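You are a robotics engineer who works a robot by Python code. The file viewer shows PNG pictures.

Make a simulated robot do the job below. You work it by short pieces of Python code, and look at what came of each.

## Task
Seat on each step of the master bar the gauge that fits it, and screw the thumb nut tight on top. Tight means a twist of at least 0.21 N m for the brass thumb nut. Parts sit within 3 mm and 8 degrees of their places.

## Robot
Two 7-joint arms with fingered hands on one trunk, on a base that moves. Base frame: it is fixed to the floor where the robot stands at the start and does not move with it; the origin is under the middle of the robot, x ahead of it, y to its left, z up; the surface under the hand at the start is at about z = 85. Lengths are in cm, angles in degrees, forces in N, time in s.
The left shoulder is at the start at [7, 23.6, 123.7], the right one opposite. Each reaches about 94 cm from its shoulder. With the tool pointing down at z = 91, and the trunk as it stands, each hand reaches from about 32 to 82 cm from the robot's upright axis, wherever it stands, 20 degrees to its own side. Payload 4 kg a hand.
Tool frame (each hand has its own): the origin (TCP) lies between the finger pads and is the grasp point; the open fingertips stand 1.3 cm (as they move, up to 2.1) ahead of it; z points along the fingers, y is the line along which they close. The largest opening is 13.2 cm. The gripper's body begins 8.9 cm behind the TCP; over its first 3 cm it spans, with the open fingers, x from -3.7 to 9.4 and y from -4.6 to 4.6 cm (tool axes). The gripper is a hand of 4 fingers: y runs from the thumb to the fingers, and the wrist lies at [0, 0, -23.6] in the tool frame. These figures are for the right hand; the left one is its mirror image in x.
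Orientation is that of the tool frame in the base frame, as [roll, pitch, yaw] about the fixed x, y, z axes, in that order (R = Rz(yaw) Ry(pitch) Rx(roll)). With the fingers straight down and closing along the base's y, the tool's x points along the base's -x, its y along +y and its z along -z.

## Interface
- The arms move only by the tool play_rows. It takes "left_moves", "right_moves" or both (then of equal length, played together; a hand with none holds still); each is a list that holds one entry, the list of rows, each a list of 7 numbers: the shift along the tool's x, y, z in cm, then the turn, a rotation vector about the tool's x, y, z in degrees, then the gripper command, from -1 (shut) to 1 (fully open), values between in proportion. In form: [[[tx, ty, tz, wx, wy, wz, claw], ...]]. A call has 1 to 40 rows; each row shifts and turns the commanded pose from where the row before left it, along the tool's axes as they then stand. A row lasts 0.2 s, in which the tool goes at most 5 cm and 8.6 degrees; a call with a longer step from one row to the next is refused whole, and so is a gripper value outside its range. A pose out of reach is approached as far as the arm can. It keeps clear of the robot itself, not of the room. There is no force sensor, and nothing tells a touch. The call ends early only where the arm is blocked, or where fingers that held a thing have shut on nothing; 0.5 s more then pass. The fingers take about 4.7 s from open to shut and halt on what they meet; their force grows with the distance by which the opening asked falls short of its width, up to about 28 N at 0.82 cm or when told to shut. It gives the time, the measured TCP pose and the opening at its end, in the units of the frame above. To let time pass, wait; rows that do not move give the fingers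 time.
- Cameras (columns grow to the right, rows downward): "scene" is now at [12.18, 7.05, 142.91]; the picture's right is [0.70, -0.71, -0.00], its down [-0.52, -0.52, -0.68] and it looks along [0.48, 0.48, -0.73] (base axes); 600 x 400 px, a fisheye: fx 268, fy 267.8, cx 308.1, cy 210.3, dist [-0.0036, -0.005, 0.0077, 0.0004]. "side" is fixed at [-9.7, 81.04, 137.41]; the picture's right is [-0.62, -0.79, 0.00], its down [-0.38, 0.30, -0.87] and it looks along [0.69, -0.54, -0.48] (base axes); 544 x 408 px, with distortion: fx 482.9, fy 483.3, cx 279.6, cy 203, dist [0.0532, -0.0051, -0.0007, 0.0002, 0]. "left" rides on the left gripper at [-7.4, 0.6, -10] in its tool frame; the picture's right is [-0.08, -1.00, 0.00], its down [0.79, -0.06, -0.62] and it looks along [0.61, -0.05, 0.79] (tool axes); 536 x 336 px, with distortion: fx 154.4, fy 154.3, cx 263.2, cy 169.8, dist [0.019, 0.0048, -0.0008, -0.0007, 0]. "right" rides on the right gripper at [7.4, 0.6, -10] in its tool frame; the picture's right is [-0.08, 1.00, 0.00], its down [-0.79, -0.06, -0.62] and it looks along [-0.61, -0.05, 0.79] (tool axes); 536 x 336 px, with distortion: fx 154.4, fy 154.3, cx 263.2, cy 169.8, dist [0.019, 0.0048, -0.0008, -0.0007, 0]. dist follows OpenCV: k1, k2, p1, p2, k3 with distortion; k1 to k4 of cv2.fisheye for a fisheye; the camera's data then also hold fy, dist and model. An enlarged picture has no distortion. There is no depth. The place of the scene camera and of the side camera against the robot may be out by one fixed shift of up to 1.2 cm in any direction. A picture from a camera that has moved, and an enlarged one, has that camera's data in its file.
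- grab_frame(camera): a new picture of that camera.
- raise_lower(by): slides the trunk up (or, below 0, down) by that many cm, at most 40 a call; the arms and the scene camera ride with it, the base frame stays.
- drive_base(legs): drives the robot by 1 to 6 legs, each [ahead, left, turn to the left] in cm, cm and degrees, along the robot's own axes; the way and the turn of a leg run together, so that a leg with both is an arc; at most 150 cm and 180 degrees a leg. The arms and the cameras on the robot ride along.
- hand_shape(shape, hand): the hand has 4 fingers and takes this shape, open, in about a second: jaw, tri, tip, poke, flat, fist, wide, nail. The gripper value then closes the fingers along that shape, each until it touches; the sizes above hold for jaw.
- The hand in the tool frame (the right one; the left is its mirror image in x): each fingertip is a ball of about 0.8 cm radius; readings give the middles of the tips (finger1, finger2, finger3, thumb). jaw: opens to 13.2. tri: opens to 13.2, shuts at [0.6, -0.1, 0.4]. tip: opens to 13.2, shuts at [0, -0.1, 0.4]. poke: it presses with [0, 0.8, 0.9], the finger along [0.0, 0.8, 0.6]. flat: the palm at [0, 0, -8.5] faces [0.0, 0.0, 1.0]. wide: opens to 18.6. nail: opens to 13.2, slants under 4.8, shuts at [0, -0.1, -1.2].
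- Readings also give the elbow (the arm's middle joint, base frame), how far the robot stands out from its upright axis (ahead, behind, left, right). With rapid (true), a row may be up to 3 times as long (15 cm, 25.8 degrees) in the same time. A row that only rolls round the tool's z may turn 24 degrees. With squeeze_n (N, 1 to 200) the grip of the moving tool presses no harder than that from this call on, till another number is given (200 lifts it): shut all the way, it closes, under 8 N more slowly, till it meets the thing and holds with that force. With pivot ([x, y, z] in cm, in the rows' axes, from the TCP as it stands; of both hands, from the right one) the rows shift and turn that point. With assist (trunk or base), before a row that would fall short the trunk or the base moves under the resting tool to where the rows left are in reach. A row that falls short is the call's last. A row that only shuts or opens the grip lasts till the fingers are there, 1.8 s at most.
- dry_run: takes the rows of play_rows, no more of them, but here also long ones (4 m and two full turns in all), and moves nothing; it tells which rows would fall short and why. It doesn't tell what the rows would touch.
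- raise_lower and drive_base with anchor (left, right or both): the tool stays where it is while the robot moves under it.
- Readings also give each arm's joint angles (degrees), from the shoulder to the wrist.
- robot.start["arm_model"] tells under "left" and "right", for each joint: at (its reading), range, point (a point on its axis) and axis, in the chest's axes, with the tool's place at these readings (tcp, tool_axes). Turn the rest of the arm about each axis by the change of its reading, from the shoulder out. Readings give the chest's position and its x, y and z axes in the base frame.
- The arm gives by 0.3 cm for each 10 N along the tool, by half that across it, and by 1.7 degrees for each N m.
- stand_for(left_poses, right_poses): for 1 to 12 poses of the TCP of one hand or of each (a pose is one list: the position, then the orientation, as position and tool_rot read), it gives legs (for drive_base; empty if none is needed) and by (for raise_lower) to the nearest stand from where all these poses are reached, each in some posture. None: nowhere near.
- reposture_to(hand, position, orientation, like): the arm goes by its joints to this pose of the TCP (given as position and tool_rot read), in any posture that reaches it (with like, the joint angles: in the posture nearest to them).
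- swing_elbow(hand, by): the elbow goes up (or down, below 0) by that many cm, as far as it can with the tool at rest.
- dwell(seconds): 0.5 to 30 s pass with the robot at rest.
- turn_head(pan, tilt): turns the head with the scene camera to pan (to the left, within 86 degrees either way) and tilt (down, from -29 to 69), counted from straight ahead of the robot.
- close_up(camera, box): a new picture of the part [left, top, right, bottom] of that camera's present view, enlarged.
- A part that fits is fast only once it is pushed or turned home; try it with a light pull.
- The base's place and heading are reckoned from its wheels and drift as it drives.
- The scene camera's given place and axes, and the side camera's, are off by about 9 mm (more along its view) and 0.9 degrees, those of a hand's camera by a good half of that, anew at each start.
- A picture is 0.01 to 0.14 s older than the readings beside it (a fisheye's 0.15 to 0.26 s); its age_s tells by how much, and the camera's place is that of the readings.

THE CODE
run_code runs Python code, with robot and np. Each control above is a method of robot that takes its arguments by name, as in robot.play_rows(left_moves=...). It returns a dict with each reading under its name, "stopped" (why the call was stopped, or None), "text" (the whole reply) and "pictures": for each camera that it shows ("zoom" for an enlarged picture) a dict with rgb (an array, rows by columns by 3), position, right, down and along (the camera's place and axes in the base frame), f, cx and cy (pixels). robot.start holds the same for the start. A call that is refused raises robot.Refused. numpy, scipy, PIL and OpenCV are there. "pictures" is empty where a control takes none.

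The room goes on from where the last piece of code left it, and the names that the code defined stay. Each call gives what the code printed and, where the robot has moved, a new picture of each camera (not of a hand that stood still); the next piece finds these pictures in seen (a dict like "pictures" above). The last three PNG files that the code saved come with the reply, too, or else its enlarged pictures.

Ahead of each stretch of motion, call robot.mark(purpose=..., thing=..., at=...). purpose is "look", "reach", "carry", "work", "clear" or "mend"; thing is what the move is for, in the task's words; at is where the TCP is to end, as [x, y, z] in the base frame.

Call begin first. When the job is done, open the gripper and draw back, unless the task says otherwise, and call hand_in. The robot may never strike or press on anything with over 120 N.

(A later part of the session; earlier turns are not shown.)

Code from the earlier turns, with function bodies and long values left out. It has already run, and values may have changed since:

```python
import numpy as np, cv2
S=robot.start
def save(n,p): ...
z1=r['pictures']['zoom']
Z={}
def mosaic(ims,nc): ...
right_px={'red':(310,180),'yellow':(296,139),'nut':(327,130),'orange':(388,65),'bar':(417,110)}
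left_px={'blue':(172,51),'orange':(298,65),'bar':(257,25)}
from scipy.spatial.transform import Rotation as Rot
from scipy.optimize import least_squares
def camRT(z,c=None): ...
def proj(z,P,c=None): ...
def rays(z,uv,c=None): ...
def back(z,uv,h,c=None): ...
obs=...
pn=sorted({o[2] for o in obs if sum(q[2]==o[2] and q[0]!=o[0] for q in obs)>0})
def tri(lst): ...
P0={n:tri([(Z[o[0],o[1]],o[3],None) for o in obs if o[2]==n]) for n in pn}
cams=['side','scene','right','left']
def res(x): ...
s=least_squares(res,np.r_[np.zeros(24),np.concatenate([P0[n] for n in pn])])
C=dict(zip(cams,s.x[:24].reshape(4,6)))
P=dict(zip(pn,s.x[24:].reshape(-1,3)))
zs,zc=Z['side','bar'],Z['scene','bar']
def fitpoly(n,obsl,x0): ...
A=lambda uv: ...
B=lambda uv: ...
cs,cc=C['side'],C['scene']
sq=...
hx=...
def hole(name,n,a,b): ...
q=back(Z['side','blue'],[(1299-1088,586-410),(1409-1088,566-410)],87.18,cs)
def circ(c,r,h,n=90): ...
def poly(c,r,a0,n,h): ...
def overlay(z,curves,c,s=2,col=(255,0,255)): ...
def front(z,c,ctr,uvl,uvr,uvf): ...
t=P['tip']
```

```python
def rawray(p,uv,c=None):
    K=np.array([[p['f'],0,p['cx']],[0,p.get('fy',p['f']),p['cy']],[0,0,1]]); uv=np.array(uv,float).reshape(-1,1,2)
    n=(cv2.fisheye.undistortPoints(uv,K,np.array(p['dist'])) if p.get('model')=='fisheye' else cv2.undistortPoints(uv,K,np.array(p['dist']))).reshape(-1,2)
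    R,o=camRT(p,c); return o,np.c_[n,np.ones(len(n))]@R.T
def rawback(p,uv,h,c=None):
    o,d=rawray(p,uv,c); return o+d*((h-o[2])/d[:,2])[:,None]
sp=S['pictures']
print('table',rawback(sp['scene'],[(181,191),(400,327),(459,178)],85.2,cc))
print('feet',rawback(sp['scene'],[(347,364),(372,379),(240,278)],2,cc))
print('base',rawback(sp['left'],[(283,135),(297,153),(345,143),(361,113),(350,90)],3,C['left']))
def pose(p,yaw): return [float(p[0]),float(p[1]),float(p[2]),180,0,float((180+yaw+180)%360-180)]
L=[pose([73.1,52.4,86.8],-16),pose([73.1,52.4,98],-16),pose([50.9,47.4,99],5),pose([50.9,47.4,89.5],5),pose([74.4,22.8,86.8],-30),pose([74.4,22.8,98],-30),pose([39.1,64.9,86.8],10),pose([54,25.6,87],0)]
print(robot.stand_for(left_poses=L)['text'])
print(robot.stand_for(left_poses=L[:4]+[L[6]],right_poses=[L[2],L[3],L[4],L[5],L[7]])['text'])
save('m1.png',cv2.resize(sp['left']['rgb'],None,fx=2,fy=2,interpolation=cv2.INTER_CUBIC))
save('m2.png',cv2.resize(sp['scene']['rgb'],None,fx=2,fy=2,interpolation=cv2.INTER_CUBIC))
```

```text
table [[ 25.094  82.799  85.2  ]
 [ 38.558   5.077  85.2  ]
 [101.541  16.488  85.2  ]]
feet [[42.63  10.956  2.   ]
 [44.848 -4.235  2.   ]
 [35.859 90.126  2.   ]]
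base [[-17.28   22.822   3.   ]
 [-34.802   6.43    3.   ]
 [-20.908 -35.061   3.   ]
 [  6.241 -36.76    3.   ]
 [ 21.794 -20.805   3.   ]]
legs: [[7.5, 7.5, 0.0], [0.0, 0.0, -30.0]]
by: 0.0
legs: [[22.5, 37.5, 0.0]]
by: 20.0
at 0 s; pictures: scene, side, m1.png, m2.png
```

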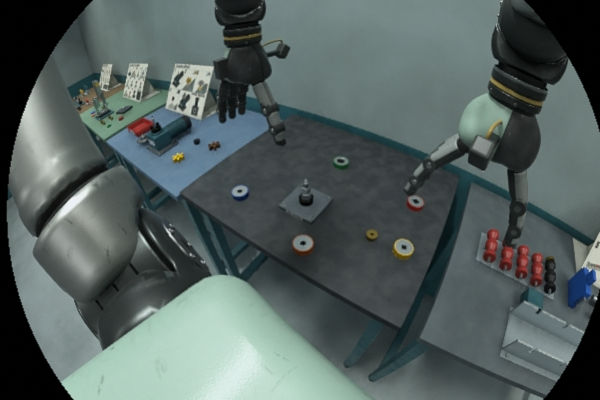

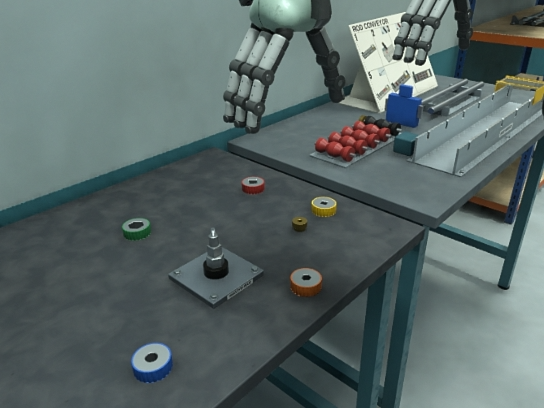

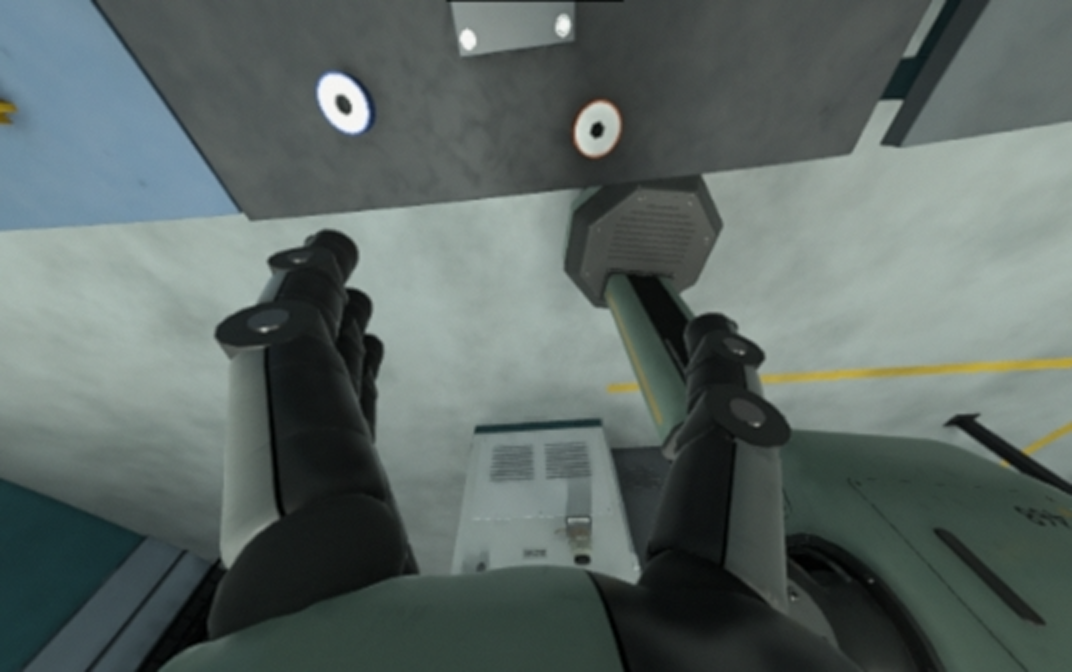

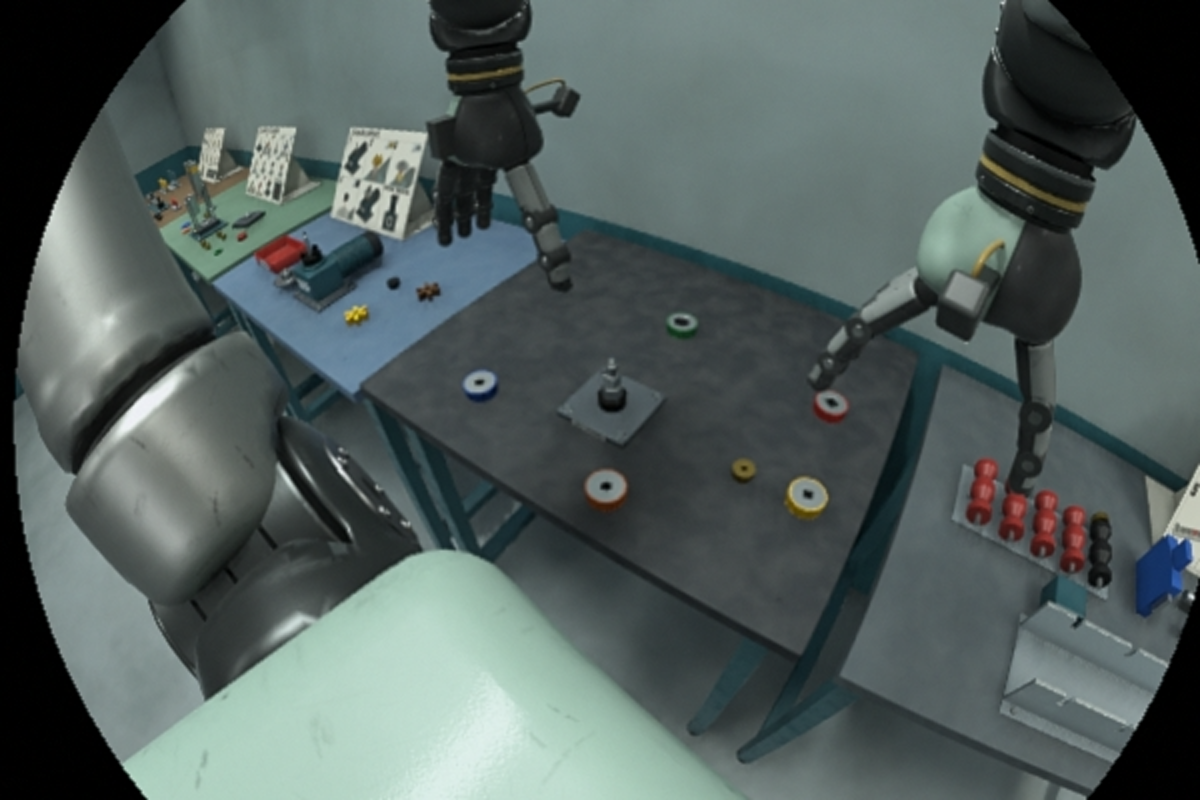

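```python
AM=S['arm_model']
def fk(side,q):
    m=AM[side]; R=np.eye(3); t=np.zeros(3); pts=[]
    for i in range(7):
        a=np.array(m['axis'][i]); a/=np.linalg.norm(a); p=np.array(m['point'][i]); pts.append(R@p+t)
        Ri=Rot.from_rotvec(a*np.radians(q[i]-m['at'][i])).as_matrix()
        t=R@(p-Ri@p)+t; R=R@Ri
    return R@np.array(m['tcp'])+t, R@np.array(m['tool_axes']).T, np.array(pts)
def Rdown(yaw): return Rot.from_euler('xyz',[180,0,180+yaw],degrees=True).as_matrix()
def ik(side,p,R,q0,w=0.002):
    rg=np.array(AM[side]['range']); mid=rg.mean(1); half=(rg[:,1]-rg[:,0])/2
    def f(q):
        t,Q,_=fk(side,q); return np.r_[t-p,np.degrees(Rot.from_matrix(Q@R.T).as_rotvec())*.5,0.1*((q-mid)/half)**3,w*0.1*(q-q0)]
    s=least_squares(f,np.clip(q0,rg[:,0]+.1,rg[:,1]-.1),bounds=(rg[:,0],rg[:,1]),max_nfev=60)
    return s.x,np.linalg.norm(s.fun[:6])
def tochest(st,p,yaw):
    Rz=Rot.from_euler('z',st[2],degrees=True).as_matrix()
    return Rz.T@(np.array(p)-[st[0]+.2,st[1]+.2,123.62+st[3]]),Rz.T@Rdown(yaw)
seq=[('g',[73.1,52.4,86.8],-16),('b',[50.9,47.4,99],5),('b',[50.9,47.4,89.5],5),('r',[74.4,22.8,86.8],-30),('bl',[39.1,64.9,86.8],20),('n',[54,25.6,87],40),('b',[50.9,47.4,96],90)]
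for st in [(4,18,0,0),(4,18,0,10),(4,18,0,18),(7.5,7.5,-30,0),(5,20,-15,8)]:
    q=np.array(AM['left']['at']); print(st)
    for n,p,y in seq:
        q,e=ik('left',*tochest(st,p,y),q); print('  ',n,np.round(q),round(e,2),np.round(fk('left',q)[2][3]))
def rows_between(p0,R0,p1,R1,claw,n):
    out=[];R=R0;rv=Rot.from_matrix(R0.T@R1).as_rotvec()/n
    for i in range(n):
        out.append([*(R.T@(np.array(p1)-p0)/n),*np.degrees(rv),claw]); R=R@Rot.from_rotvec(rv).as_matrix()
    return [[float(v) for v in r] for r in out]
p0=np.array(S['left_position'])
rows=rows_between(p0,Rdown(0),[69.1,34.4,87],Rdown(-16),1,10)+rows_between(np.array([69.1,34.4,87]),Rdown(-16),[47,29.4,95],Rdown(5),1,10)+rows_between(np.array([47,29.4,95]),Rdown(5),[70.4,4.8,87],Rdown(-30),1,10)
print(robot.dry_run(left_moves=[rows])['text'])
```

```text
(4, 18, 0, 0)
   g [ -66.  147.   31.   77.  -42.   26. -148.] 6.01 [35. 41. 10.]
   b [ -41.  137.   35.  118.  -59.   22. -111.] 0.0 [26. 46. 18.]
   b [ -54.  137.   33.  116.  -52.   11. -111.] 0.0 [30. 46. 14.]
   r [ -66.  147.   50.   98.  -40.   11. -143.] 17.62 [35. 40. 11.]
   bl [ -20.  115.  -11.  122.  -50.    4. -125.] 0.0 [14. 55. 12.]
   n [-66. 147.  52. 116. -50.   6. -60.] 7.95 [35. 40. 11.]
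   b [-45. 136.  35. 118. -58.  18. -26.] 0.0 [27. 46. 17.]
(4, 18, 0, 10)
   g [ -66.  147.   20.   85.  -25.   19. -141.] 10.92 [35. 41. 10.]
   b [ -55.  138.   33.  116.  -51.   10. -111.] 0.0 [30. 45. 13.]
   b [ -66.  145.   25.  109.  -37.    4. -110.] 0.0 [35. 42.  9.]
   r [ -66.  147.   40.  101.  -30.    7. -142.] 22.0 [35. 41. 10.]
   bl [ -50.  115.    2.  113.  -37.   -3. -126.] 0.0 [20. 55.  7.]
   n [-66. 147.  38. 118. -34.   0. -64.] 12.74 [35. 41. 10.]
   b [-60. 138.  33. 114. -49.   7. -27.] 0.0 [31. 45. 12.]
(4, 18, 0, 18)
   g [ -66.  147.   14.   89.  -17.   13. -139.] 16.29 [35. 42.  9.]
   b [ -66.  141.   30.  110.  -43.    4. -112.] 0.0 [33. 44.  9.]
   b [ -66.  147.   13.  111.  -21.    1. -111.] 5.75 [35. 42.  9.]
   r [ -66.  147.   33.  103.  -23.    5. -143.] 26.6 [35. 41. 10.]
   bl [ -66.  123.   -0.  108.  -18.   -4. -123.] 2.16 [25. 52.  5.]
   n [-66. 147.  29. 118. -25.  -2. -67.] 17.87 [35. 41. 10.]
   b [-66. 147.  21. 109. -32.   4. -24.] 0.66 [35. 41. 10.]
(7.5, 7.5, -30, 0)
   g [ -32.  121.  -31.   82.  -25.   33. -152.] 0.0 [18. 54. 13.]
   b [  41.  137.  -63.  130.  -60.   19. -138.] 0.0 [-8. 49. 19.]
   b [  32.  128.  -74.  128.  -45.    6. -137.] 0.0 [-3. 52. 17.]
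   r [ 105.   64. -122.   91.  -72.    6. -154.] 0.0 [24. 53.  3.]
   bl [  18.  132. -107.  112.   -6.   18. -143.] 0.0 [-1. 51. 20.]
   n [-25. 115.  -3. 136. -53.  -4. -60.] 0.0 [16. 55. 12.]
   b [ 41. 134. -67. 130. -57.  14. -53.] 0.0 [-7. 50. 17.]
(5, 20, -15, 8)
   g [ -66.  147.    1.   80.  -14.   28. -129.] 2.35 [35. 42.  9.]
   b [ -30.  122.    9.  130.  -54.    6. -107.] 0.0 [19. 53. 15.]
   b [ -51.  123.   12.  123.  -43.   -4. -110.] 0.0 [24. 52. 10.]
   r [ -66.  147.   33.   95.  -33.   12. -134.] 11.88 [35. 41. 10.]
   bl [  -1.  114.  -58.  124.  -28.   -6. -128.] 0.0 [ 9. 56. 12.]
   n [  90.   36. -115.  108.  -66.   -8.  -55.] 0.0 [36. 42. -1.]
   b [ 103.   78. -114.  126.  -79.   -4.  -28.] 0.0 [17. 57.  1.]
left hand would fall short: row 9, 10, 26, 27, 28, 29, 30 (row 9: joint 1, 2 at its end (1 is at the shoulder); short by 3.5 cm and 1.0 degrees; another posture of the arm reaches the last pose; with assist the robot looks for a place from which the rows are in reach)
left fingertips at the last pose, as now bent (base frame): [[76.0, 9.9, 86.5], [74.0, 11.0, 86.5], [72.0, 12.2, 86.5], [66.5, -1.9, 86.6]]
at 0 s; pictures: scene, side
```

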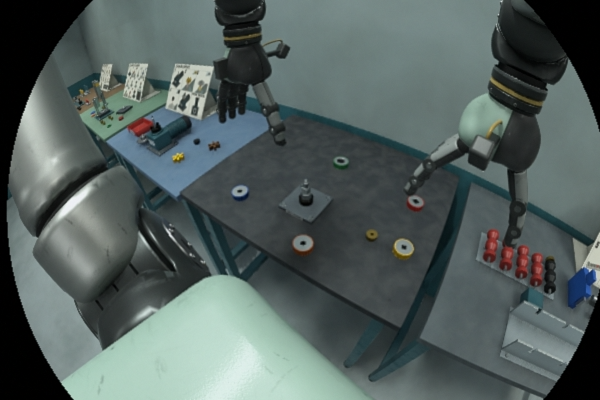

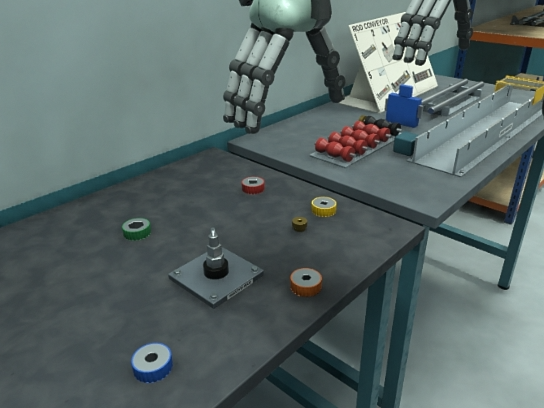

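```python
for st in [(4,18,0,0),(4,18,0,10),(4,18,0,18),(6,12,0,5),(5,20,-15,8),(5,14,-15,8),(5,14,-15,0)]:
    q=np.array([80,45,-80,90,-60,10,-140.]); print(st)
    for n,p,y in seq:
        q,e=ik('left',*tochest(st,p,y),q); print('  ',n,np.round(q),round(e,2),np.round(fk('left',q)[2][3]))
```

```text
(4, 18, 0, 0)
   g [  99.   20. -142.   46.  -57.   38. -162.] 0.0 [40. 33.  3.]
   b [ 128.   51. -129.  117.  -73.   17. -115.] 0.0 [27. 49. 13.]
   b [ 111.   52. -123.  114.  -70.    5. -116.] 0.0 [29. 49.  7.]
   r [  92.  -15. -147.   25.  -58.   51. -156.] 0.36 [40. 13. -2.]
   bl [  52.   90.  -63.  119.  -80.   -5. -132.] 0.0 [10. 58. -0.]
   n [ 104.   18. -119.  101.  -63.    9.  -58.] 0.0 [40. 31.  7.]
   b [ 123.   52. -127.  116.  -72.   13.  -30.] 0.0 [28. 49. 11.]
(4, 18, 0, 10)
   g [  86.   15. -145.   33.  -47.   41. -159.] 0.0 [40. 31. -5.]
   b [ 110.   52. -123.  114.  -69.    4. -117.] 0.0 [29. 49.  6.]
   b [  91.   52. -116.  106.  -65.   -6. -122.] 0.0 [30. 49. -1.]
   r [  81.  -15. -147.   20.  -51.   44. -153.] 1.68 [39. 13. -8.]
   bl [  57.   85.  -86.  111.  -64.  -12. -137.] 0.0 [12. 58. -3.]
   n [  88.   17. -116.   91.  -63.   -2.  -66.] 0.0 [41. 31. -2.]
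   b [ 103.   53. -120.  112.  -69.    0.  -33.] 0.0 [30. 49.  4.]
(4, 18, 0, 18)
   g [  71.    9. -147.   15.  -41.   45. -158.] 1.08 [ 39.  27. -13.]
   b [  94.   52. -117.  108.  -66.   -5. -121.] 0.0 [30. 49.  0.]
   b [  76.   49. -110.   97.  -61.  -12. -129.] 0.0 [31. 48. -7.]
   r [  72.  -14. -147.   17.  -44.   38. -151.] 3.59 [ 38.  13. -12.]
   bl [  71.   77. -115.  102.  -48.  -12. -139.] 0.0 [16. 57. -5.]
   n [  74.   16. -111.   80.  -63.  -10.  -76.] 0.0 [ 39.  30. -10.]
   b [  87.   52. -113.  104.  -66.   -8.  -39.] 0.0 [30. 49. -2.]
(6, 12, 0, 5)
   g [  94.   26. -141.   45.  -53.   36. -167.] 0.0 [39. 37. -0.]
   b [ 121.   62. -127.  117.  -76.    9. -124.] 0.0 [23. 53.  8.]
   b [ 100.   63. -118.  112.  -70.   -3. -128.] 0.0 [25. 53.  2.]
   r [  93.   -2. -139.   42.  -54.   36. -154.] 0.0 [41. 20. -0.]
   bl [  27.   95.  -52.  111.  -65.   -4. -144.] 0.0 [ 8. 58.  2.]
   n [  96.   28. -118.  105.  -64.   -1.  -65.] 0.0 [39. 37.  2.]
   b [ 114.   63. -124.  116.  -75.    5.  -40.] 0.0 [24. 53.  6.]
(5, 20, -15, 8)
   g [  92.   49. -125.   64.  -60.   16. -162.] 0.0 [32. 48. -1.]
   b [ 112.   78. -118.  128.  -82.   -0. -112.] 0.0 [16. 57.  3.]
   b [  85.   76. -107.  121.  -72.  -12. -117.] 0.0 [18. 56. -2.]
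   r [  90.   14. -128.   52.  -58.   23. -150.] 0.0 [41. 29. -2.]
   bl [  63.  109. -101.  123.  -54.  -11. -136.] 0.01 [-1. 57.  3.]
   n [  91.   36. -117.  108.  -65.   -7.  -55.] 0.0 [37. 41. -1.]
   b [ 103.   78. -114.  126.  -79.   -4.  -28.] 0.0 [17. 57.  1.]
(5, 14, -15, 8)
   g [  92.   52. -129.   59.  -58.   20. -169.] 0.0 [30. 49. -1.]
   b [ 142.   86. -147.  124.  -84.   -0. -124.] 0.08 [11. 58.  2.]
   b [  73.   85.  -94.  118.  -72.  -11. -129.] 0.0 [13. 58. -2.]
   r [  91.   22. -127.   59.  -58.   19. -153.] 0.0 [40. 34. -1.]
   bl [  57.  111.  -98.  114.  -49.   -4. -144.] 0.01 [-2. 57.  5.]
   n [  89.   46. -115.  112.  -66.   -9.  -62.] 0.0 [33. 47. -1.]
   b [ 82.  87. -91. 122. -83.  -5. -40.] 0.0 [11. 58. -1.]
(5, 14, -15, 0)
   g [ 105.   54. -132.   65.  -66.   20. -169.] 0.0 [29. 50.  4.]
   b [ 148.   74. -147.  123.  -84.   12. -118.] 3.75 [15. 56.  8.]
   b [ 113.   87. -119.  123.  -84.   -3. -125.] 0.0 [11. 58.  0.]
   r [ 102.   24. -130.   67.  -62.   23. -151.] 0.0 [39. 35.  5.]
   bl [  34.  121.  -75.  122.  -47.    5. -139.] 0.0 [-1. 55. 14.]
   n [ 105.   47. -120.  119.  -68.    0.  -56.] 0.0 [32. 47.  5.]
   b [ 145.   78. -147.  123.  -84.    7.  -35.] 2.48 [14. 57.  6.]
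at 0 s; pictures: none, as the robot has not moved
```

```python
seq=[('g',[73.1,52.4,86.8],44),('b',[50.9,47.4,99],5),('b',[50.9,47.4,89.5],5),('r',[74.4,22.8,86.8],-30),('bl',[39.1,64.9,86.8],20),('bl',[39.1,64.9,97],20),('n',[54,25.6,87],40)]
for st in [(4,22,-8,8),(4,24,-12,10),(4,20,-6,10),(5,17,-4,10),(5,18,-7,12),(3,27,-15,10)]:
    q=np.array([80,45,-80,90,-60,10,-140.]); print(st)
    for n,p,y in seq:
        q,e=ik('left',*tochest(st,p,y),q); print('  ',n,np.round(q),round(e,2),np.round(fk('left',q)[2][3]))
p0=np.array(S['right_position'])
print(robot.dry_run(right_moves=[rows_between(p0,Rdown(0),[38,-22,118],Rdown(0),1,10)])['text'])
```

```text
(4, 22, -8, 8)
   g [  86.   33. -117.   48.  -65.   16. -109.] 0.0 [37. 40. -3.]
   b [ 115.   60. -124.  122.  -73.    4. -108.] 0.0 [25. 52.  7.]
   b [  93.   60. -116.  115.  -68.   -8. -114.] 0.0 [27. 52. -0.]
   r [  86.   -8. -147.   29.  -50.   44. -146.] 0.0 [41. 17. -5.]
   bl [  33.   96.  -67.  122.  -59.  -12. -129.] 0.0 [ 7. 58.  1.]
   bl [   6.  116.  -36.  131.  -52.    2. -120.] 0.0 [ 8. 55. 14.]
   n [  89.   23. -114.   97.  -66.   -4.  -58.] 0.0 [40. 34. -2.]
(4, 24, -12, 10)
   g [  83.   39. -113.   53.  -65.   12. -106.] 0.0 [35. 43. -4.]
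   b [ 110.   64. -122.  124.  -74.   -0. -106.] 0.0 [24. 53.  5.]
   b [  88.   63. -113.  116.  -68.  -12. -112.] 0.0 [25. 53. -2.]
   r [  85.   -4. -144.   32.  -50.   40. -145.] 0.0 [41. 19. -5.]
   bl [  64.   98. -101.  123.  -56.  -16. -128.] 0.01 [ 5. 58.  0.]
   bl [  17.  114.  -49.  134.  -53.   -3. -119.] 0.0 [ 5. 56. 12.]
   n [  86.   25. -112.   97.  -66.   -7.  -57.] 0.0 [39. 36. -4.]
(4, 20, -6, 10)
   g [  83.   28. -118.   39.  -64.   20. -113.] 0.0 [38. 37. -5.]
   b [ 110.   60. -123.  119.  -72.    2. -113.] 0.0 [26. 52.  5.]
   b [  89.   59. -114.  111.  -67.   -9. -119.] 0.0 [27. 52. -1.]
   r [  81.  -11. -147.   20.  -52.   45. -152.] 0.33 [40. 15. -8.]
   bl [  27.   93.  -61.  116.  -58.  -12. -133.] 0.0 [ 9. 58. -0.]
   bl [  -1.  114.  -32.  127.  -50.    2. -123.] 0.0 [10. 56. 13.]
   n [  88.   23. -115.   95.  -64.   -4.  -62.] 0.0 [40. 34. -3.]
(5, 17, -4, 10)
   g [  83.   28. -120.   38.  -64.   21. -115.] 0.0 [38. 37. -5.]
   b [ 110.   62. -122.  118.  -73.    2. -117.] 0.0 [25. 53.  5.]
   b [  89.   61. -114.  111.  -67.   -9. -123.] 0.0 [26. 52. -1.]
   r [  85.   -7. -147.   32.  -48.   41. -148.] 0.0 [41. 17. -5.]
   bl [  44.   93.  -77.  113.  -58.  -11. -138.] 0.0 [ 8. 58. -0.]
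   bl [   5.  111.  -35.  123.  -54.    2. -129.] 0.0 [ 8. 56. 11.]
   n [  87.   25. -114.   98.  -65.   -6.  -64.] 0.0 [39. 36. -3.]
(5, 18, -7, 12)
   g [  80.   33. -115.   41.  -63.   17. -115.] 0.0 [37. 40. -6.]
   b [ 105.   66. -120.  120.  -73.   -2. -116.] 0.0 [23. 54.  3.]
   b [  83.   64. -110.  111.  -66.  -12. -123.] 0.0 [24. 53. -3.]
   r [  83.   -4. -143.   33.  -49.   37. -149.] 0.0 [41. 19. -6.]
   bl [  31.   95.  -72.  114.  -51.  -11. -137.] 0.0 [ 8. 58.  1.]
   bl [   5.  113.  -43.  125.  -47.    0. -128.] 0.0 [ 8. 56. 12.]
   n [  84.   27. -114.   98.  -64.   -9.  -64.] 0.0 [39. 37. -5.]
(3, 27, -15, 10)
   g [  83.   40. -112.   55.  -65.   11. -103.] 0.0 [35. 44. -4.]
   b [ 110.   63. -122.  124.  -74.   -0. -101.] 0.0 [24. 53.  5.]
   b [  88.   62. -113.  116.  -68.  -12. -108.] 0.0 [25. 53. -2.]
   r [  81.   -7. -147.   21.  -52.   45. -146.] 0.03 [40. 18. -8.]
   bl [  66.   98. -104.  125.  -56.  -18. -123.] 0.0 [ 5. 58.  0.]
   bl [  20.  113.  -51.  136.  -54.   -4. -114.] 0.0 [ 5. 56. 11.]
   n [  87.   24. -115.   95.  -64.   -4.  -55.] 0.0 [40. 35. -3.]
every row is in reach
right fingertips at the last pose, as now bent (base frame): [[35.5, -14.7, 117.5], [37.8, -14.7, 117.5], [40.1, -14.7, 117.5], [37.8, -29.6, 117.6]]
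at 0 s; pictures: scene, side
```

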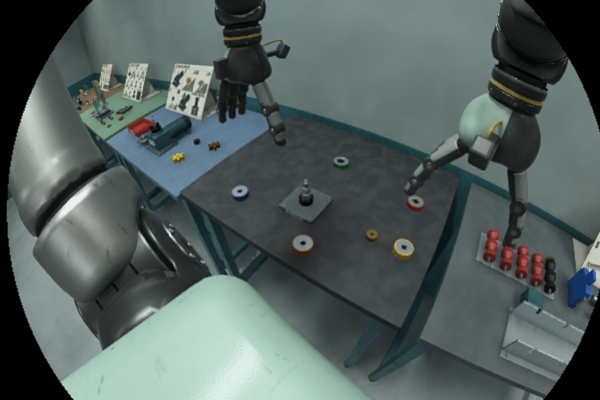

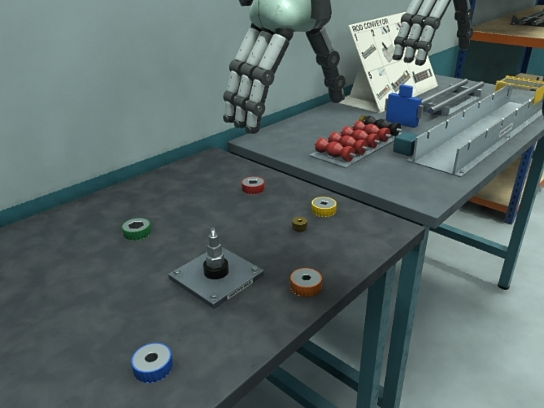

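```python
def show(r,side='left'):
    print('t',r['time_s'],'stopped',r['stopped'],'pos',r[side+'_position'],'rot',r[side+'_tool_rot'],'w',r[side+'_grip_width'])
    print('  tips',r[side+'_fingertips'],'q',r[side+'_joint angles'],'elb',r[side+'_elbow'],'base',r['robot x, y, heading'],'chest',r['chest position'])
def ease(n):
    u=np.arange(1,n+1)/n; return u*u*(3-2*u)
def mkrows(p0,R0,poses):
    out=[];p=np.array(p0,float);R=R0
    for q,Q,cl in poses:
        out.append([float(v) for v in (*(R.T@(np.array(q)-p)),*np.degrees(Rot.from_matrix(R.T@Q).as_rotvec()),cl)]); p=np.array(q,float);R=Q
    return out
p0=np.array(S['right_position']); p1=np.array([36,-22,121.])
robot.mark(purpose='clear',thing='right hand out of the way of the gauges',at=p1.tolist())
r=robot.play_rows(right_moves=[mkrows(p0,Rdown(0),[(p0+(p1-p0)*u,Rdown(0),1) for u in ease(10)])]); show(r,'right')
robot.mark(purpose='reach',thing='green hex gauge',at=[41.4,59.4,120])
r=robot.drive_base(legs=[[7,15,0]]); show(r); print(r['text'])
```

```text
t 3.1 stopped None pos [35.98, -21.99, 121.14] rot [-179.9, -0.1, -180.0] w 13.21
  tips [[2.35, 7.3, 0.49], [0.02, 7.46, 0.41], [-2.26, 7.39, 0.48], [0.04, -7.52, 0.41]] q [161.9, 43.3, -119.4, 126.4, -82.9, 53.4, 72.6] elb [16.69, -45.38, 149.11] base [-0.09, 0.04, -0.3] chest [0.24, 0.13, 123.66]
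t 5.1 stopped None pos [41.34, 59.34, 120.06] rot [-179.9, -0.1, 179.9] w 13.19
  tips [[-2.35, 7.49, 0.53], [-0.02, 7.43, 0.49], [2.3, 7.41, 0.56], [0.06, -7.55, 0.43]] q [13.5, 144.1, -3.0, 118.5, -71.1, 52.2, -150.5] elb [10.46, 58.9, 151.65] base [6.66, 15.03, 0.0] chest [7.13, 15.07, 123.55]
time_s: 5.1
left_position: [41.34, 59.34, 120.06]
left_tool_rot: [-179.9, -0.1, 179.9]
left_grip_width: 13.19
left_shape: jaw
left_fingertips: [[-2.35, 7.49, 0.53], [-0.02, 7.43, 0.49], [2.3, 7.41, 0.56], [0.06, -7.55, 0.43]]
left_joint angles: [13.5, 144.1, -3.0, 118.5, -71.1, 52.2, -150.5]
left_elbow: [10.46, 58.9, 151.65]
right_position: [42.72, -7.06, 121.02]
right_tool_rot: [-179.8, -0.1, -180.0]
right_grip_width: 13.21
right_shape: jaw
right_fingertips: [[2.35, 7.3, 0.49], [0.02, 7.46, 0.41], [-2.26, 7.39, 0.48], [0.04, -7.52, 0.41]]
right_joint angles: [161.9, 43.3, -119.2, 126.5, -82.9, 53.5, 72.8]
right_elbow: [23.72, -30.46, 148.84]
trunk travel left (down, up): [-71.6, 22.4]
robot x, y, heading: [6.66, 15.03, 0.0]
stands out: [44.4, 28.8, 52.7, 53.1]
chest position: [7.13, 15.07, 123.55]
chest axes: [[1.0, -0.0013, -0.0021], [0.0013, 1.0, -0.001], [0.0021, 0.001, 1.0]]
head pan, tilt: [44.7, 46.9]
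at 5 s; pictures: scene, right, left, side
```

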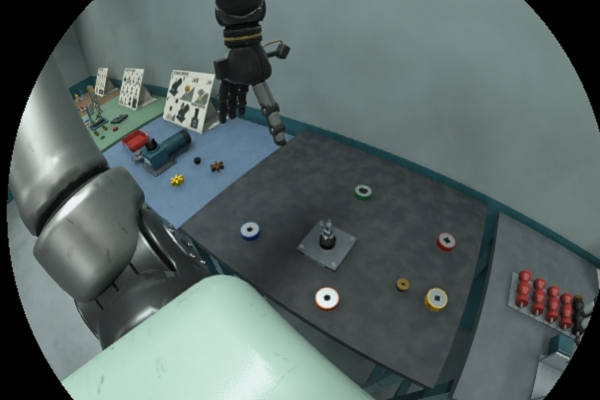

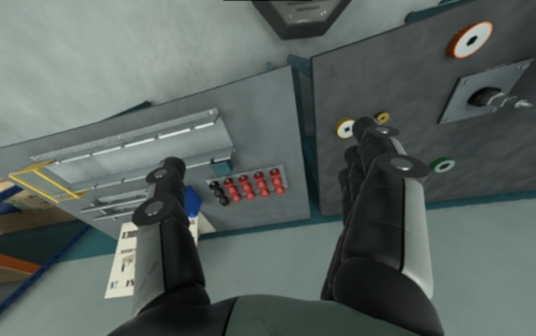

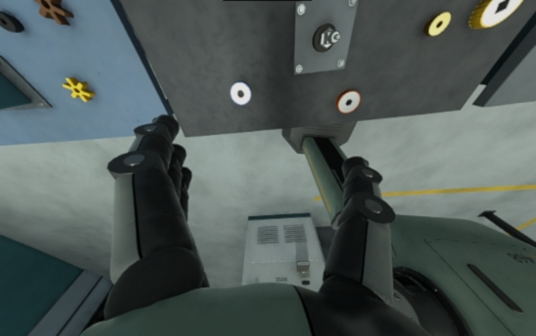

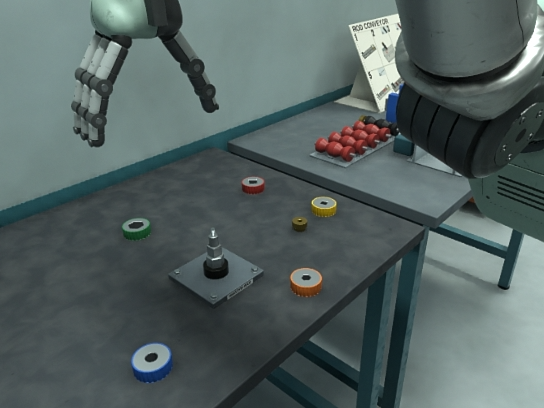

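```python
from scipy.ndimage import map_coordinates, gaussian_filter
def rawproj(p,P,c=None):
    R,o=camRT(p,c); q=((np.atleast_2d(P)-o)@R).astype(float)
    K=np.array([[p['f'],0,p['cx']],[0,p.get('fy',p['f']),p['cy']],[0,0,1.]])
    if p.get('model')=='fisheye': return cv2.fisheye.projectPoints(q.reshape(-1,1,3),np.zeros(3),np.zeros(3),K,np.array(p['dist'],float))[0].reshape(-1,2)
    return cv2.projectPoints(q,np.zeros(3),np.zeros(3),K,np.array(p['dist'],float))[0].reshape(-1,2)
def zoom_at(cam,Pt,rad,fr=None):
    fr=fr or robot.grab_frame(camera=cam)['pictures'][cam]
    H,W=fr['rgb'].shape[:2]
    pts=np.array(Pt)+rad*np.r_[np.eye(3),-np.eye(3),[fr['right'],-fr['right'],fr['down'],-fr['down']]]
    uv=rawproj(fr,pts,C[cam]); lo=uv.min(0); hi=uv.max(0)
    box=[max(0,lo[0]),max(0,lo[1]),min(W,hi[0]),min(H,hi[1])]
    return robot.close_up(camera=cam,box=[float(b) for b in box])['pictures']['zoom']
def sample(img,uv):
    return np.stack([map_coordinates(img[...,k].astype(float),[uv[...,1],uv[...,0]],order=1,mode='nearest') for k in range(3)],-1)
def topview(z,c,ctr,h,half=3.5,n=420):
    g=np.linspace(-half,half,n); X,Y=np.meshgrid(g,-g)
    uv=proj(z,np.c_[ctr[0]+X.ravel(),ctr[1]+Y.ravel(),np.full(n*n,h)],c).reshape(n,n,2).astype(np.float32)
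    return cv2.remap(z['rgb'],uv[...,0],uv[...,1],cv2.INTER_CUBIC)
def chroma(s,col):
    R,G,Bl=s[...,0],s[...,1],s[...,2]
    return {'green':G-R*.6-Bl*.4,'red':R-G,'blue':Bl-R,'yellow':G-Bl,'orange':R-Bl,'nut':R-Bl}[col]
def ring_pts(z,c,ctr,h,col,r0=2.47,w=.7,n=120):
    a=np.linspace(0,2*np.pi,n,endpoint=False); rr=np.arange(r0-w,r0+w,.005)
    Pp=np.stack([ctr[0]+np.outer(np.cos(a),rr),ctr[1]+np.outer(np.sin(a),rr),np.full((n,len(rr)),h)],-1)
    uv=proj(z,Pp.reshape(-1,3),c).reshape(n,-1,2); s=chroma(sample(z['rgb'],uv),col)
    g=gaussian_filter(s,[0,5],order=[0,1]); k=g.argmax(1); m=g.max(1)
    out=uv[np.arange(n),k]; H,W=z['rgb'].shape[:2]
    ok=(m>.35*np.percentile(m,85))&(out[:,0]>2)&(out[:,1]>2)&(out[:,0]<W-3)&(out[:,1]<H-3)
    return out[ok]
def ring_fit(z,c,ctr,h,col):
    x=np.r_[ctr[:2],2.47]
    for w in(.9,.25,.12):
        uv=ring_pts(z,c,x,h,col,x[2],w); q=back(z,uv,h,c)[:,:2]
        s=least_squares(lambda x:np.linalg.norm(q-x[:2],axis=1)-x[2],x,loss='cauchy',f_scale=.02); x=s.x
    ok=abs(s.fun)<.04
    return x,uv[ok],np.std(s.fun[ok])
E1={}
for cam,ns in {'scene':['green','red','blue','yellow','orange','nut','tip'],'left':['blue','orange','tip','nut'],'right':['green','orange','tip']}.items():
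    for n in ns: E1[cam,n]=zoom_at(cam,P[n]-([0,0,3] if n=='tip' else 0*P[n]),4.5,seen[cam])
for D in(Z,E1):
    for (cam,n),z in D.items():
        if n in('green','red','blue','yellow','orange'):
            x,uv,e=ring_fit(z,C[cam],P[n],87.18,n); print(cam,n,x[:2]-P[n][:2],round(x[2],3),len(uv),round(e,4))
    print()
save('m1.png',mosaic([E1[k]['rgb'] for k in[('scene','tip'),('left','tip'),('right','tip'),('scene','nut'),('left','nut')]],3))
```

```text
side green [0.035 0.003] 2.434 120 0.004
side red [ 0.052 -0.007] 2.433 120 0.0051
side yellow [0.073 0.011] 2.433 120 0.004
side orange [0.034 0.003] 2.435 120 0.003
side blue [0.016 0.003] 2.431 120 0.0025
scene green [-0.002  0.009] 2.425 120 0.0095
scene red [0.025 0.015] 2.429 112 0.0055
scene yellow [0.046 0.028] 2.433 120 0.0029
scene orange [-0.002  0.007] 2.435 120 0.0026
scene blue [-0.022  0.004] 2.43 120 0.0047
right red [ 0.024 -0.011] 2.426 120 0.0083
right yellow [ 0.055 -0.003] 2.439 120 0.0042
right orange [ 0.018 -0.005] 2.447 120 0.0032
left blue [-0.009  0.011] 2.43 120 0.0053
left orange [-0.025  0.013] 2.445 120 0.0027

scene green [0.117 0.102] 2.433 120 0.005
scene red [0.091 0.071] 2.434 120 0.003
scene blue [0.071 0.145] 2.435 120 0.0031
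scene yellow [0.085 0.098] 2.435 120 0.0022
scene orange [0.054 0.114] 2.437 120 0.0022
left blue [-0.078  0.191] 2.443 120 0.0034
left orange [-0.109  0.059] 2.451 120 0.003
right green [ 0.505 -0.009] 2.452 120 0.0065
right orange [ 0.283 -0.063] 2.45 120 0.0045
at 5 s; pictures: m1.png
```

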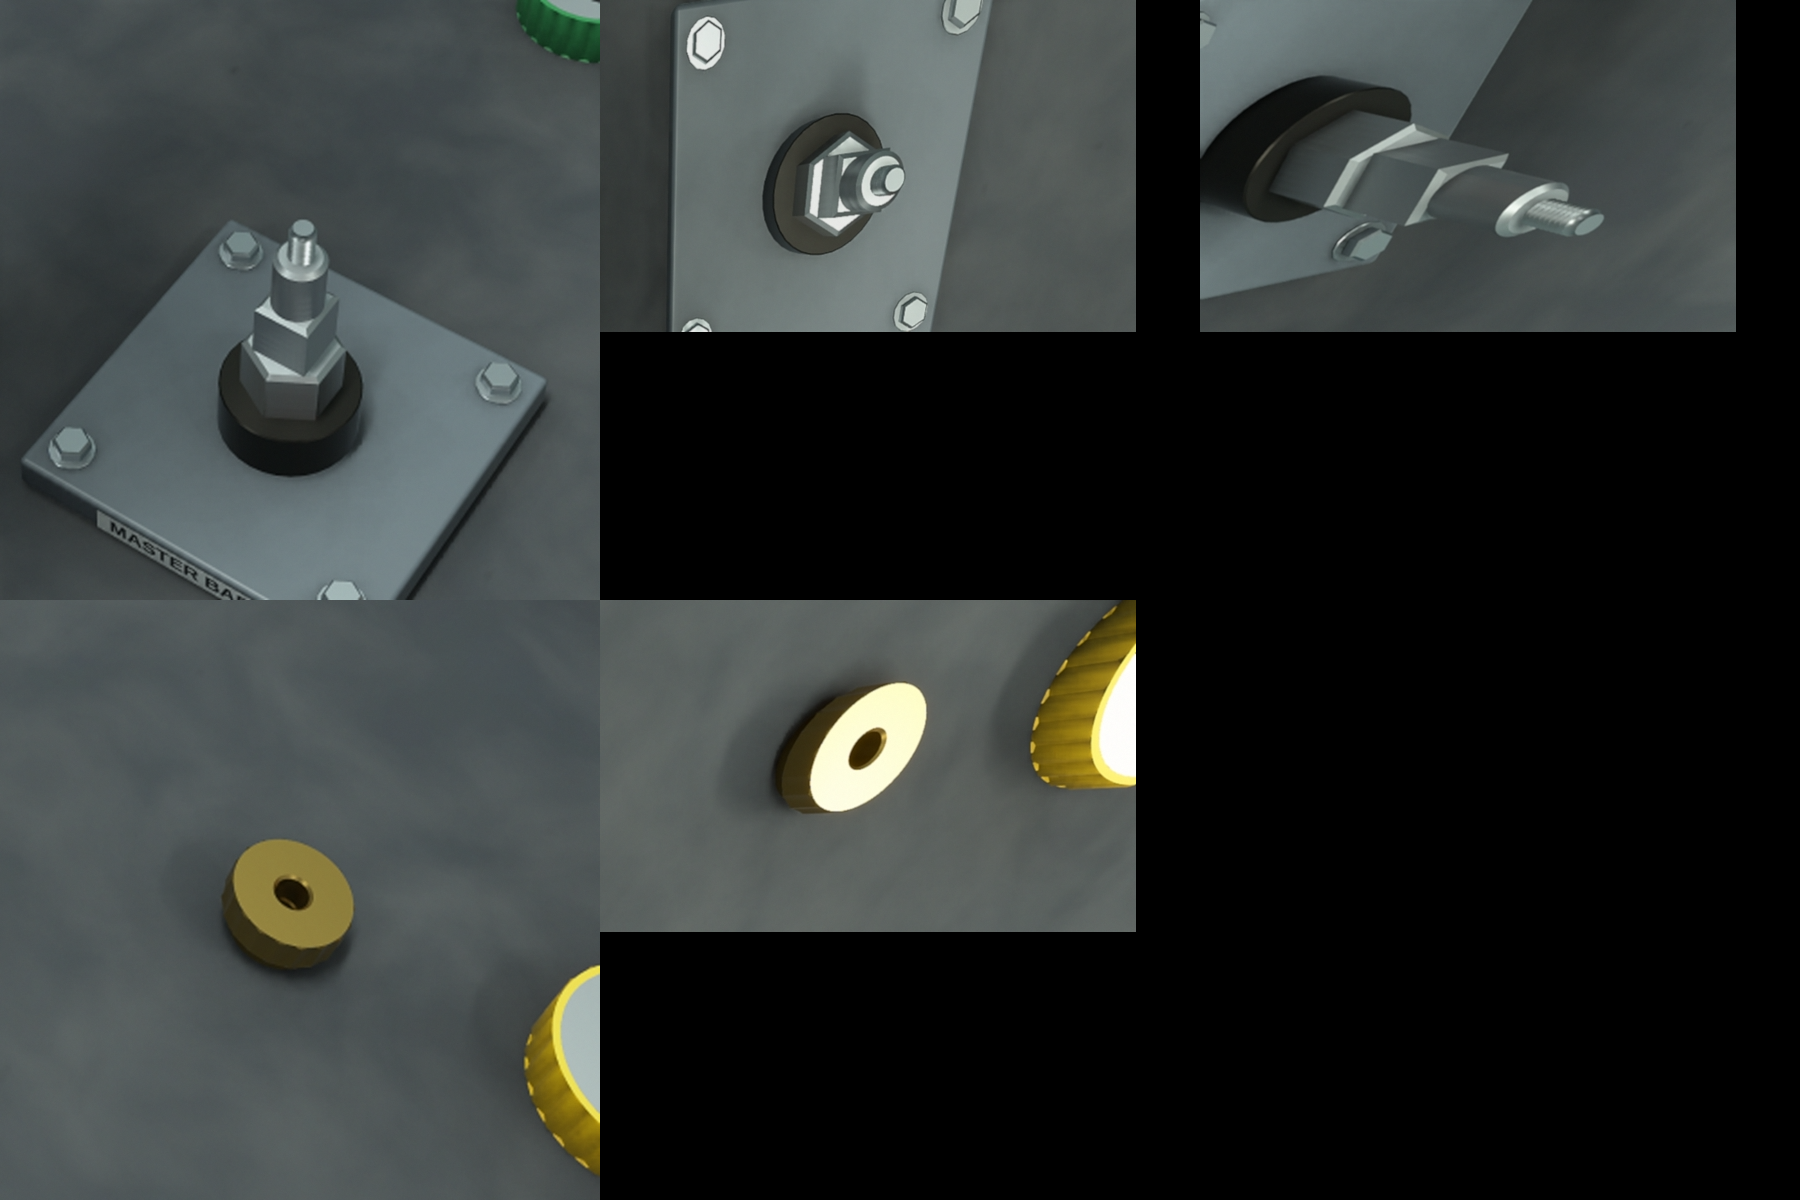

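```python
st=(6.93,14.87,0,-0.07)
q1,e=ik('left',*tochest(st,[72,52.4,102.5],44),np.array([99,25,-135,50,-57,33,-105.])); print(q1,e)
q0=np.array(r['left_joint angles'])
for u in np.linspace(0,1,11):
    t,R,pts=fk('left',q0+(q1-q0)*u); o=np.array([7.13,15.07,123.55]); print(t+o,R[:,2],pts[3]+o)
```

```text
[ 119.043   28.725 -139.197   60.766  -72.525   38.469 -109.09 ] 0.0006749606986193576
[ 41.     59.135 120.22 ] [ 0.003 -0.001 -1.   ] [ 10.305  58.862 151.658]
[ 41.198  63.385 117.611] [ 0.129 -0.217 -0.968] [  7.255  64.563 145.741]
[ 42.295  65.472 112.815] [ 0.214 -0.405 -0.889] [  6.663  68.964 138.832]
[ 44.688  64.849 106.988] [ 0.241 -0.558 -0.794] [  8.676  71.867 132.011]
[ 48.094  61.697 101.373] [ 0.209 -0.671 -0.711] [ 13.002  73.174 126.317]
[51.843 56.928 96.821] [ 0.127 -0.734 -0.667] [ 18.975  72.894 122.57 ]
[55.394 51.961 93.659] [ 0.019 -0.736 -0.677] [ 25.694  71.132 121.246]
[58.74  48.307 91.981] [-0.08  -0.664 -0.744] [ 32.185  68.062 122.433]
[62.39  47.096 92.157] [-0.133 -0.512 -0.849] [ 37.558  63.905 125.85 ]
[66.872 48.672 95.175] [-0.109 -0.284 -0.953] [ 41.126  58.901 130.928]
[ 72.   52.4 102.5] [ 0. -0. -1.] [ 42.477  53.285 136.913]
at 5 s; pictures: none, as the robot has not moved
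```

```python
o=np.array([7.13,15.07,123.55])
def ik_fix(side,p,R,q0,j,val):
    rg=np.array(AM[side]['range'])
    def f(q):
        t,Q,_=fk(side,q); return np.r_[t-p,np.degrees(Rot.from_matrix(Q@R.T).as_rotvec())*.5,(q[j]-val)*.1]
    s=least_squares(f,np.clip(q0,rg[:,0]+.1,rg[:,1]-.1),bounds=(rg[:,0],rg[:,1]),max_nfev=60); return s.x,np.linalg.norm(s.fun[:6])
for tgt in([72,52.4,102.5],[73,52.4,106],[73,52.4,110],[68,56,106],[66,60,104]):
  for j3 in(-145,-130,-115,-100):
    q1,e=ik_fix('left',np.array(tgt)-o,Rdown(44),np.array([99,25,-135,50,-57,33,-105.]),2,j3)
    T=[fk('left',q0+(q1-q0)*u) for u in np.linspace(0,1,21)]
    print(tgt,np.round(q1),round(e,2),'min tcp z',round(min(t[0][2] for t in T)+o[2],1),'min tip',round(min((t[0]+t[1]@[0,s_*8,1.3])[2] for t in T for s_ in(1,-1))+o[2],1))
p0=np.array(r['left_position'])
print(robot.dry_run(left_moves=[rows_between(p0,Rdown(0),[73.1,52.4,96],Rdown(44),1,15)+rows_between(np.array([73.1,52.4,96]),Rdown(44),[73.1,52.4,87],Rdown(44),1,5)])['text'])
```

```text
[72, 52.4, 102.5] [ 121.   27. -145.   63.  -67.   42. -105.] 0.0 min tcp z 91.4 min tip 87.1
[72, 52.4, 102.5] [ 115.   30. -130.   57.  -80.   32. -114.] 0.0 min tcp z 92.4 min tip 88.0
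[72, 52.4, 102.5] [ 113.   33. -122.   57.  -84.   26. -116.] 0.36 min tcp z 93.1 min tip 88.7
[72, 52.4, 102.5] [ 112.   35. -119.   59.  -84.   23. -115.] 0.94 min tcp z 93.7 min tip 89.3
[73, 52.4, 106] [ 121.   24. -145.   55.  -73.   46. -112.] 0.0 min tcp z 92.1 min tip 87.6
[73, 52.4, 106] [ 117.   26. -132.   49.  -84.   37. -120.] 0.13 min tcp z 92.9 min tip 88.3
[73, 52.4, 106] [ 116.   29. -128.   53.  -84.   32. -118.] 0.76 min tcp z 93.9 min tip 89.2
[73, 52.4, 106] [ 116.   31. -125.   56.  -84.   29. -116.] 1.34 min tcp z 94.6 min tip 89.9
[73, 52.4, 110] [ 122.   21. -145.   47.  -81.   50. -120.] 0.0 min tcp z 93.0 min tip 88.2
[73, 52.4, 110] [ 121.   24. -138.   49.  -84.   43. -120.] 0.58 min tcp z 94.3 min tip 89.3
[73, 52.4, 110] [ 122.   27. -134.   53.  -84.   38. -118.] 1.18 min tcp z 95.3 min tip 90.3
[73, 52.4, 110] [ 122.   29. -130.   55.  -84.   35. -117.] 1.73 min tcp z 96.1 min tip 91.0
[68, 56, 106] [ 129.   35. -145.   71.  -72.   39. -109.] 0.0 min tcp z 95.1 min tip 90.2
[68, 56, 106] [ 123.   39. -130.   67.  -84.   30. -115.] 0.0 min tcp z 96.0 min tip 91.3
[68, 56, 106] [ 122.   40. -128.   68.  -84.   28. -114.] 0.52 min tcp z 96.4 min tip 91.7
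[68, 56, 106] [ 121.   42. -126.   70.  -84.   26. -114.] 1.03 min tcp z 96.7 min tip 92.0
[66, 60, 104] [ 129.   41. -145.   73.  -73.   35. -113.] 0.0 min tcp z 94.1 min tip 89.4
[66, 60, 104] [ 122.   45. -130.   69.  -83.   27. -118.] 0.0 min tcp z 95.3 min tip 90.7
[66, 60, 104] [ 121.   46. -127.   70.  -84.   24. -118.] 0.49 min tcp z 95.6 min tip 91.0
[66, 60, 104] [ 121.   48. -125.   71.  -84.   22. -117.] 1.01 min tcp z 95.8 min tip 91.3
left hand would fall short: row 15, 17, 19, 20 (row 15: joint 1, 2 at its end (1 is at the shoulder); short by 2.0 cm and 2.0 degrees; another posture of the arm reaches the last pose; with assist the robot looks for a place from which the rows are in reach)
left fingertips at the last pose, as now bent (base frame): [[69.5, 59.1, 86.6], [67.9, 57.5, 86.6], [66.2, 55.9, 86.6], [78.3, 46.7, 86.7]]
at 5 s; pictures: scene, side
```

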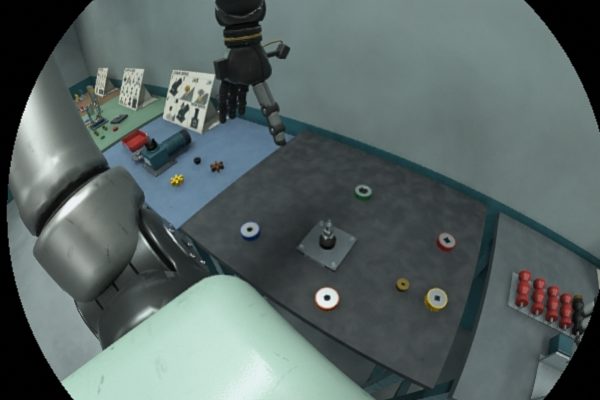

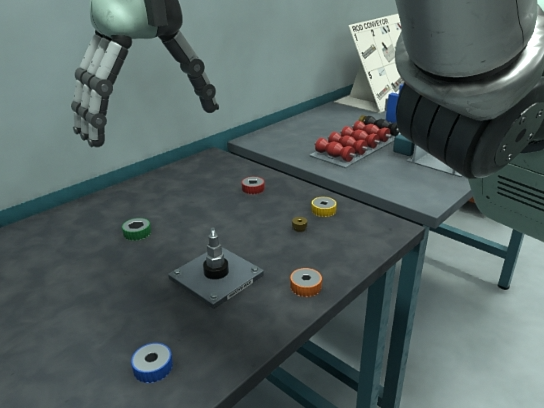

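```python
out=[]
for x in(50,55,60,65):
 for z_ in(104,108,112):
  for j3 in(-145,-132):
    tgt=[x,59.3-(x-41.3)*.217,z_]
    q1,e=ik_fix('left',np.array(tgt)-o,Rdown(35),np.array([130,45,-135,80,-70,33,-105.]),2,j3)
    if e>.1: continue
    T=[fk('left',q0+(q1-q0)*u) for u in np.linspace(0,1,21)]
    print(np.round(tgt),np.round(q1),'min tcp z',round(min(t[0][2] for t in T)+o[2],1),'min tip',round(min((t[0]+t[1]@[0,s_*8,1.3])[2] for t in T for s_ in(1,-1))+o[2],1))
```

```text
[ 50.  57. 104.] [ 151.   65. -145.  114.  -84.   21. -107.] min tcp z 99.7 min tip 95.0
[ 55.  56. 104.] [ 144.   56. -145.  105.  -77.   25. -107.] min tcp z 98.9 min tip 94.0
[ 55.  56. 104.] [ 137.   60. -134.  104.  -84.   21. -109.] min tcp z 99.3 min tip 94.6
[ 55.  56. 108.] [ 149.   54. -145.  103.  -80.   29. -109.] min tcp z 101.2 min tip 95.9
[ 55.  56. 112.] [ 152.   51. -145.  100.  -84.   33. -112.] min tcp z 103.2 min tip 97.4
[ 60.  55. 104.] [ 138.   47. -145.   95.  -72.   29. -108.] min tcp z 97.6 min tip 92.7
[ 60.  55. 104.] [ 131.   52. -132.   93.  -81.   24. -111.] min tcp z 98.3 min tip 93.5
[ 60.  55. 108.] [ 142.   45. -145.   93.  -76.   33. -110.] min tcp z 99.9 min tip 94.5
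[ 60.  55. 108.] [ 136.   50. -134.   91.  -84.   28. -113.] min tcp z 100.4 min tip 95.2
[ 60.  55. 112.] [ 145.   43. -145.   90.  -80.   37. -114.] min tcp z 101.8 min tip 96.0
[ 65.  54. 104.] [ 132.   39. -145.   84.  -69.   34. -110.] min tcp z 95.9 min tip 90.9
[ 65.  54. 104.] [ 126.   43. -132.   81.  -79.   28. -114.] min tcp z 96.7 min tip 91.8
[ 65.  54. 108.] [ 136.   37. -145.   81.  -73.   38. -113.] min tcp z 98.1 min tip 92.7
[ 65.  54. 108.] [ 129.   41. -132.   78.  -83.   31. -117.] min tcp z 98.8 min tip 93.5
[ 65.  54. 112.] [ 138.   35. -145.   77.  -78.   42. -117.] min tcp z 99.8 min tip 94.1
at 5 s; pictures: none, as the robot has not moved
```

```python
for tgt in([70,53,110],[63,55,110],[55,56,109]):
    q1,e=ik_fix('left',np.array(tgt)-o,Rdown(44),np.array([130,45,-135,80,-70,33,-105.]),2,-143)
    print(tgt,q1,e)
    robot.mark(purpose='reach',thing='green hex gauge',at=tgt)
    try:
        r=robot.reposture_to(hand='left',position=tgt,orientation=pose(tgt,44)[3:],like=[float(v) for v in q1]); show(r); break
    except robot.Refused as ex: print('refused',ex)
```

```text
[70, 53, 110] [ 128.159   28.002 -143.      62.441  -78.115   44.031 -112.81 ] 2.0062558077112622e-10
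t 11.2 stopped None pos [69.95, 52.96, 110.05] rot [-179.9, 0.3, -135.9] w 13.2
  tips [[-2.35, 7.49, 0.53], [-0.02, 7.43, 0.49], [2.3, 7.41, 0.56], [0.06, -7.55, 0.43]] q [129.6, 29.3, -142.4, 65.2, -77.9, 42.6, -111.1] elb [39.7, 53.56, 141.84] base [6.64, 15.01, 0.0] chest [7.3, 15.06, 123.6]
at 11 s; pictures: scene, left, side
```

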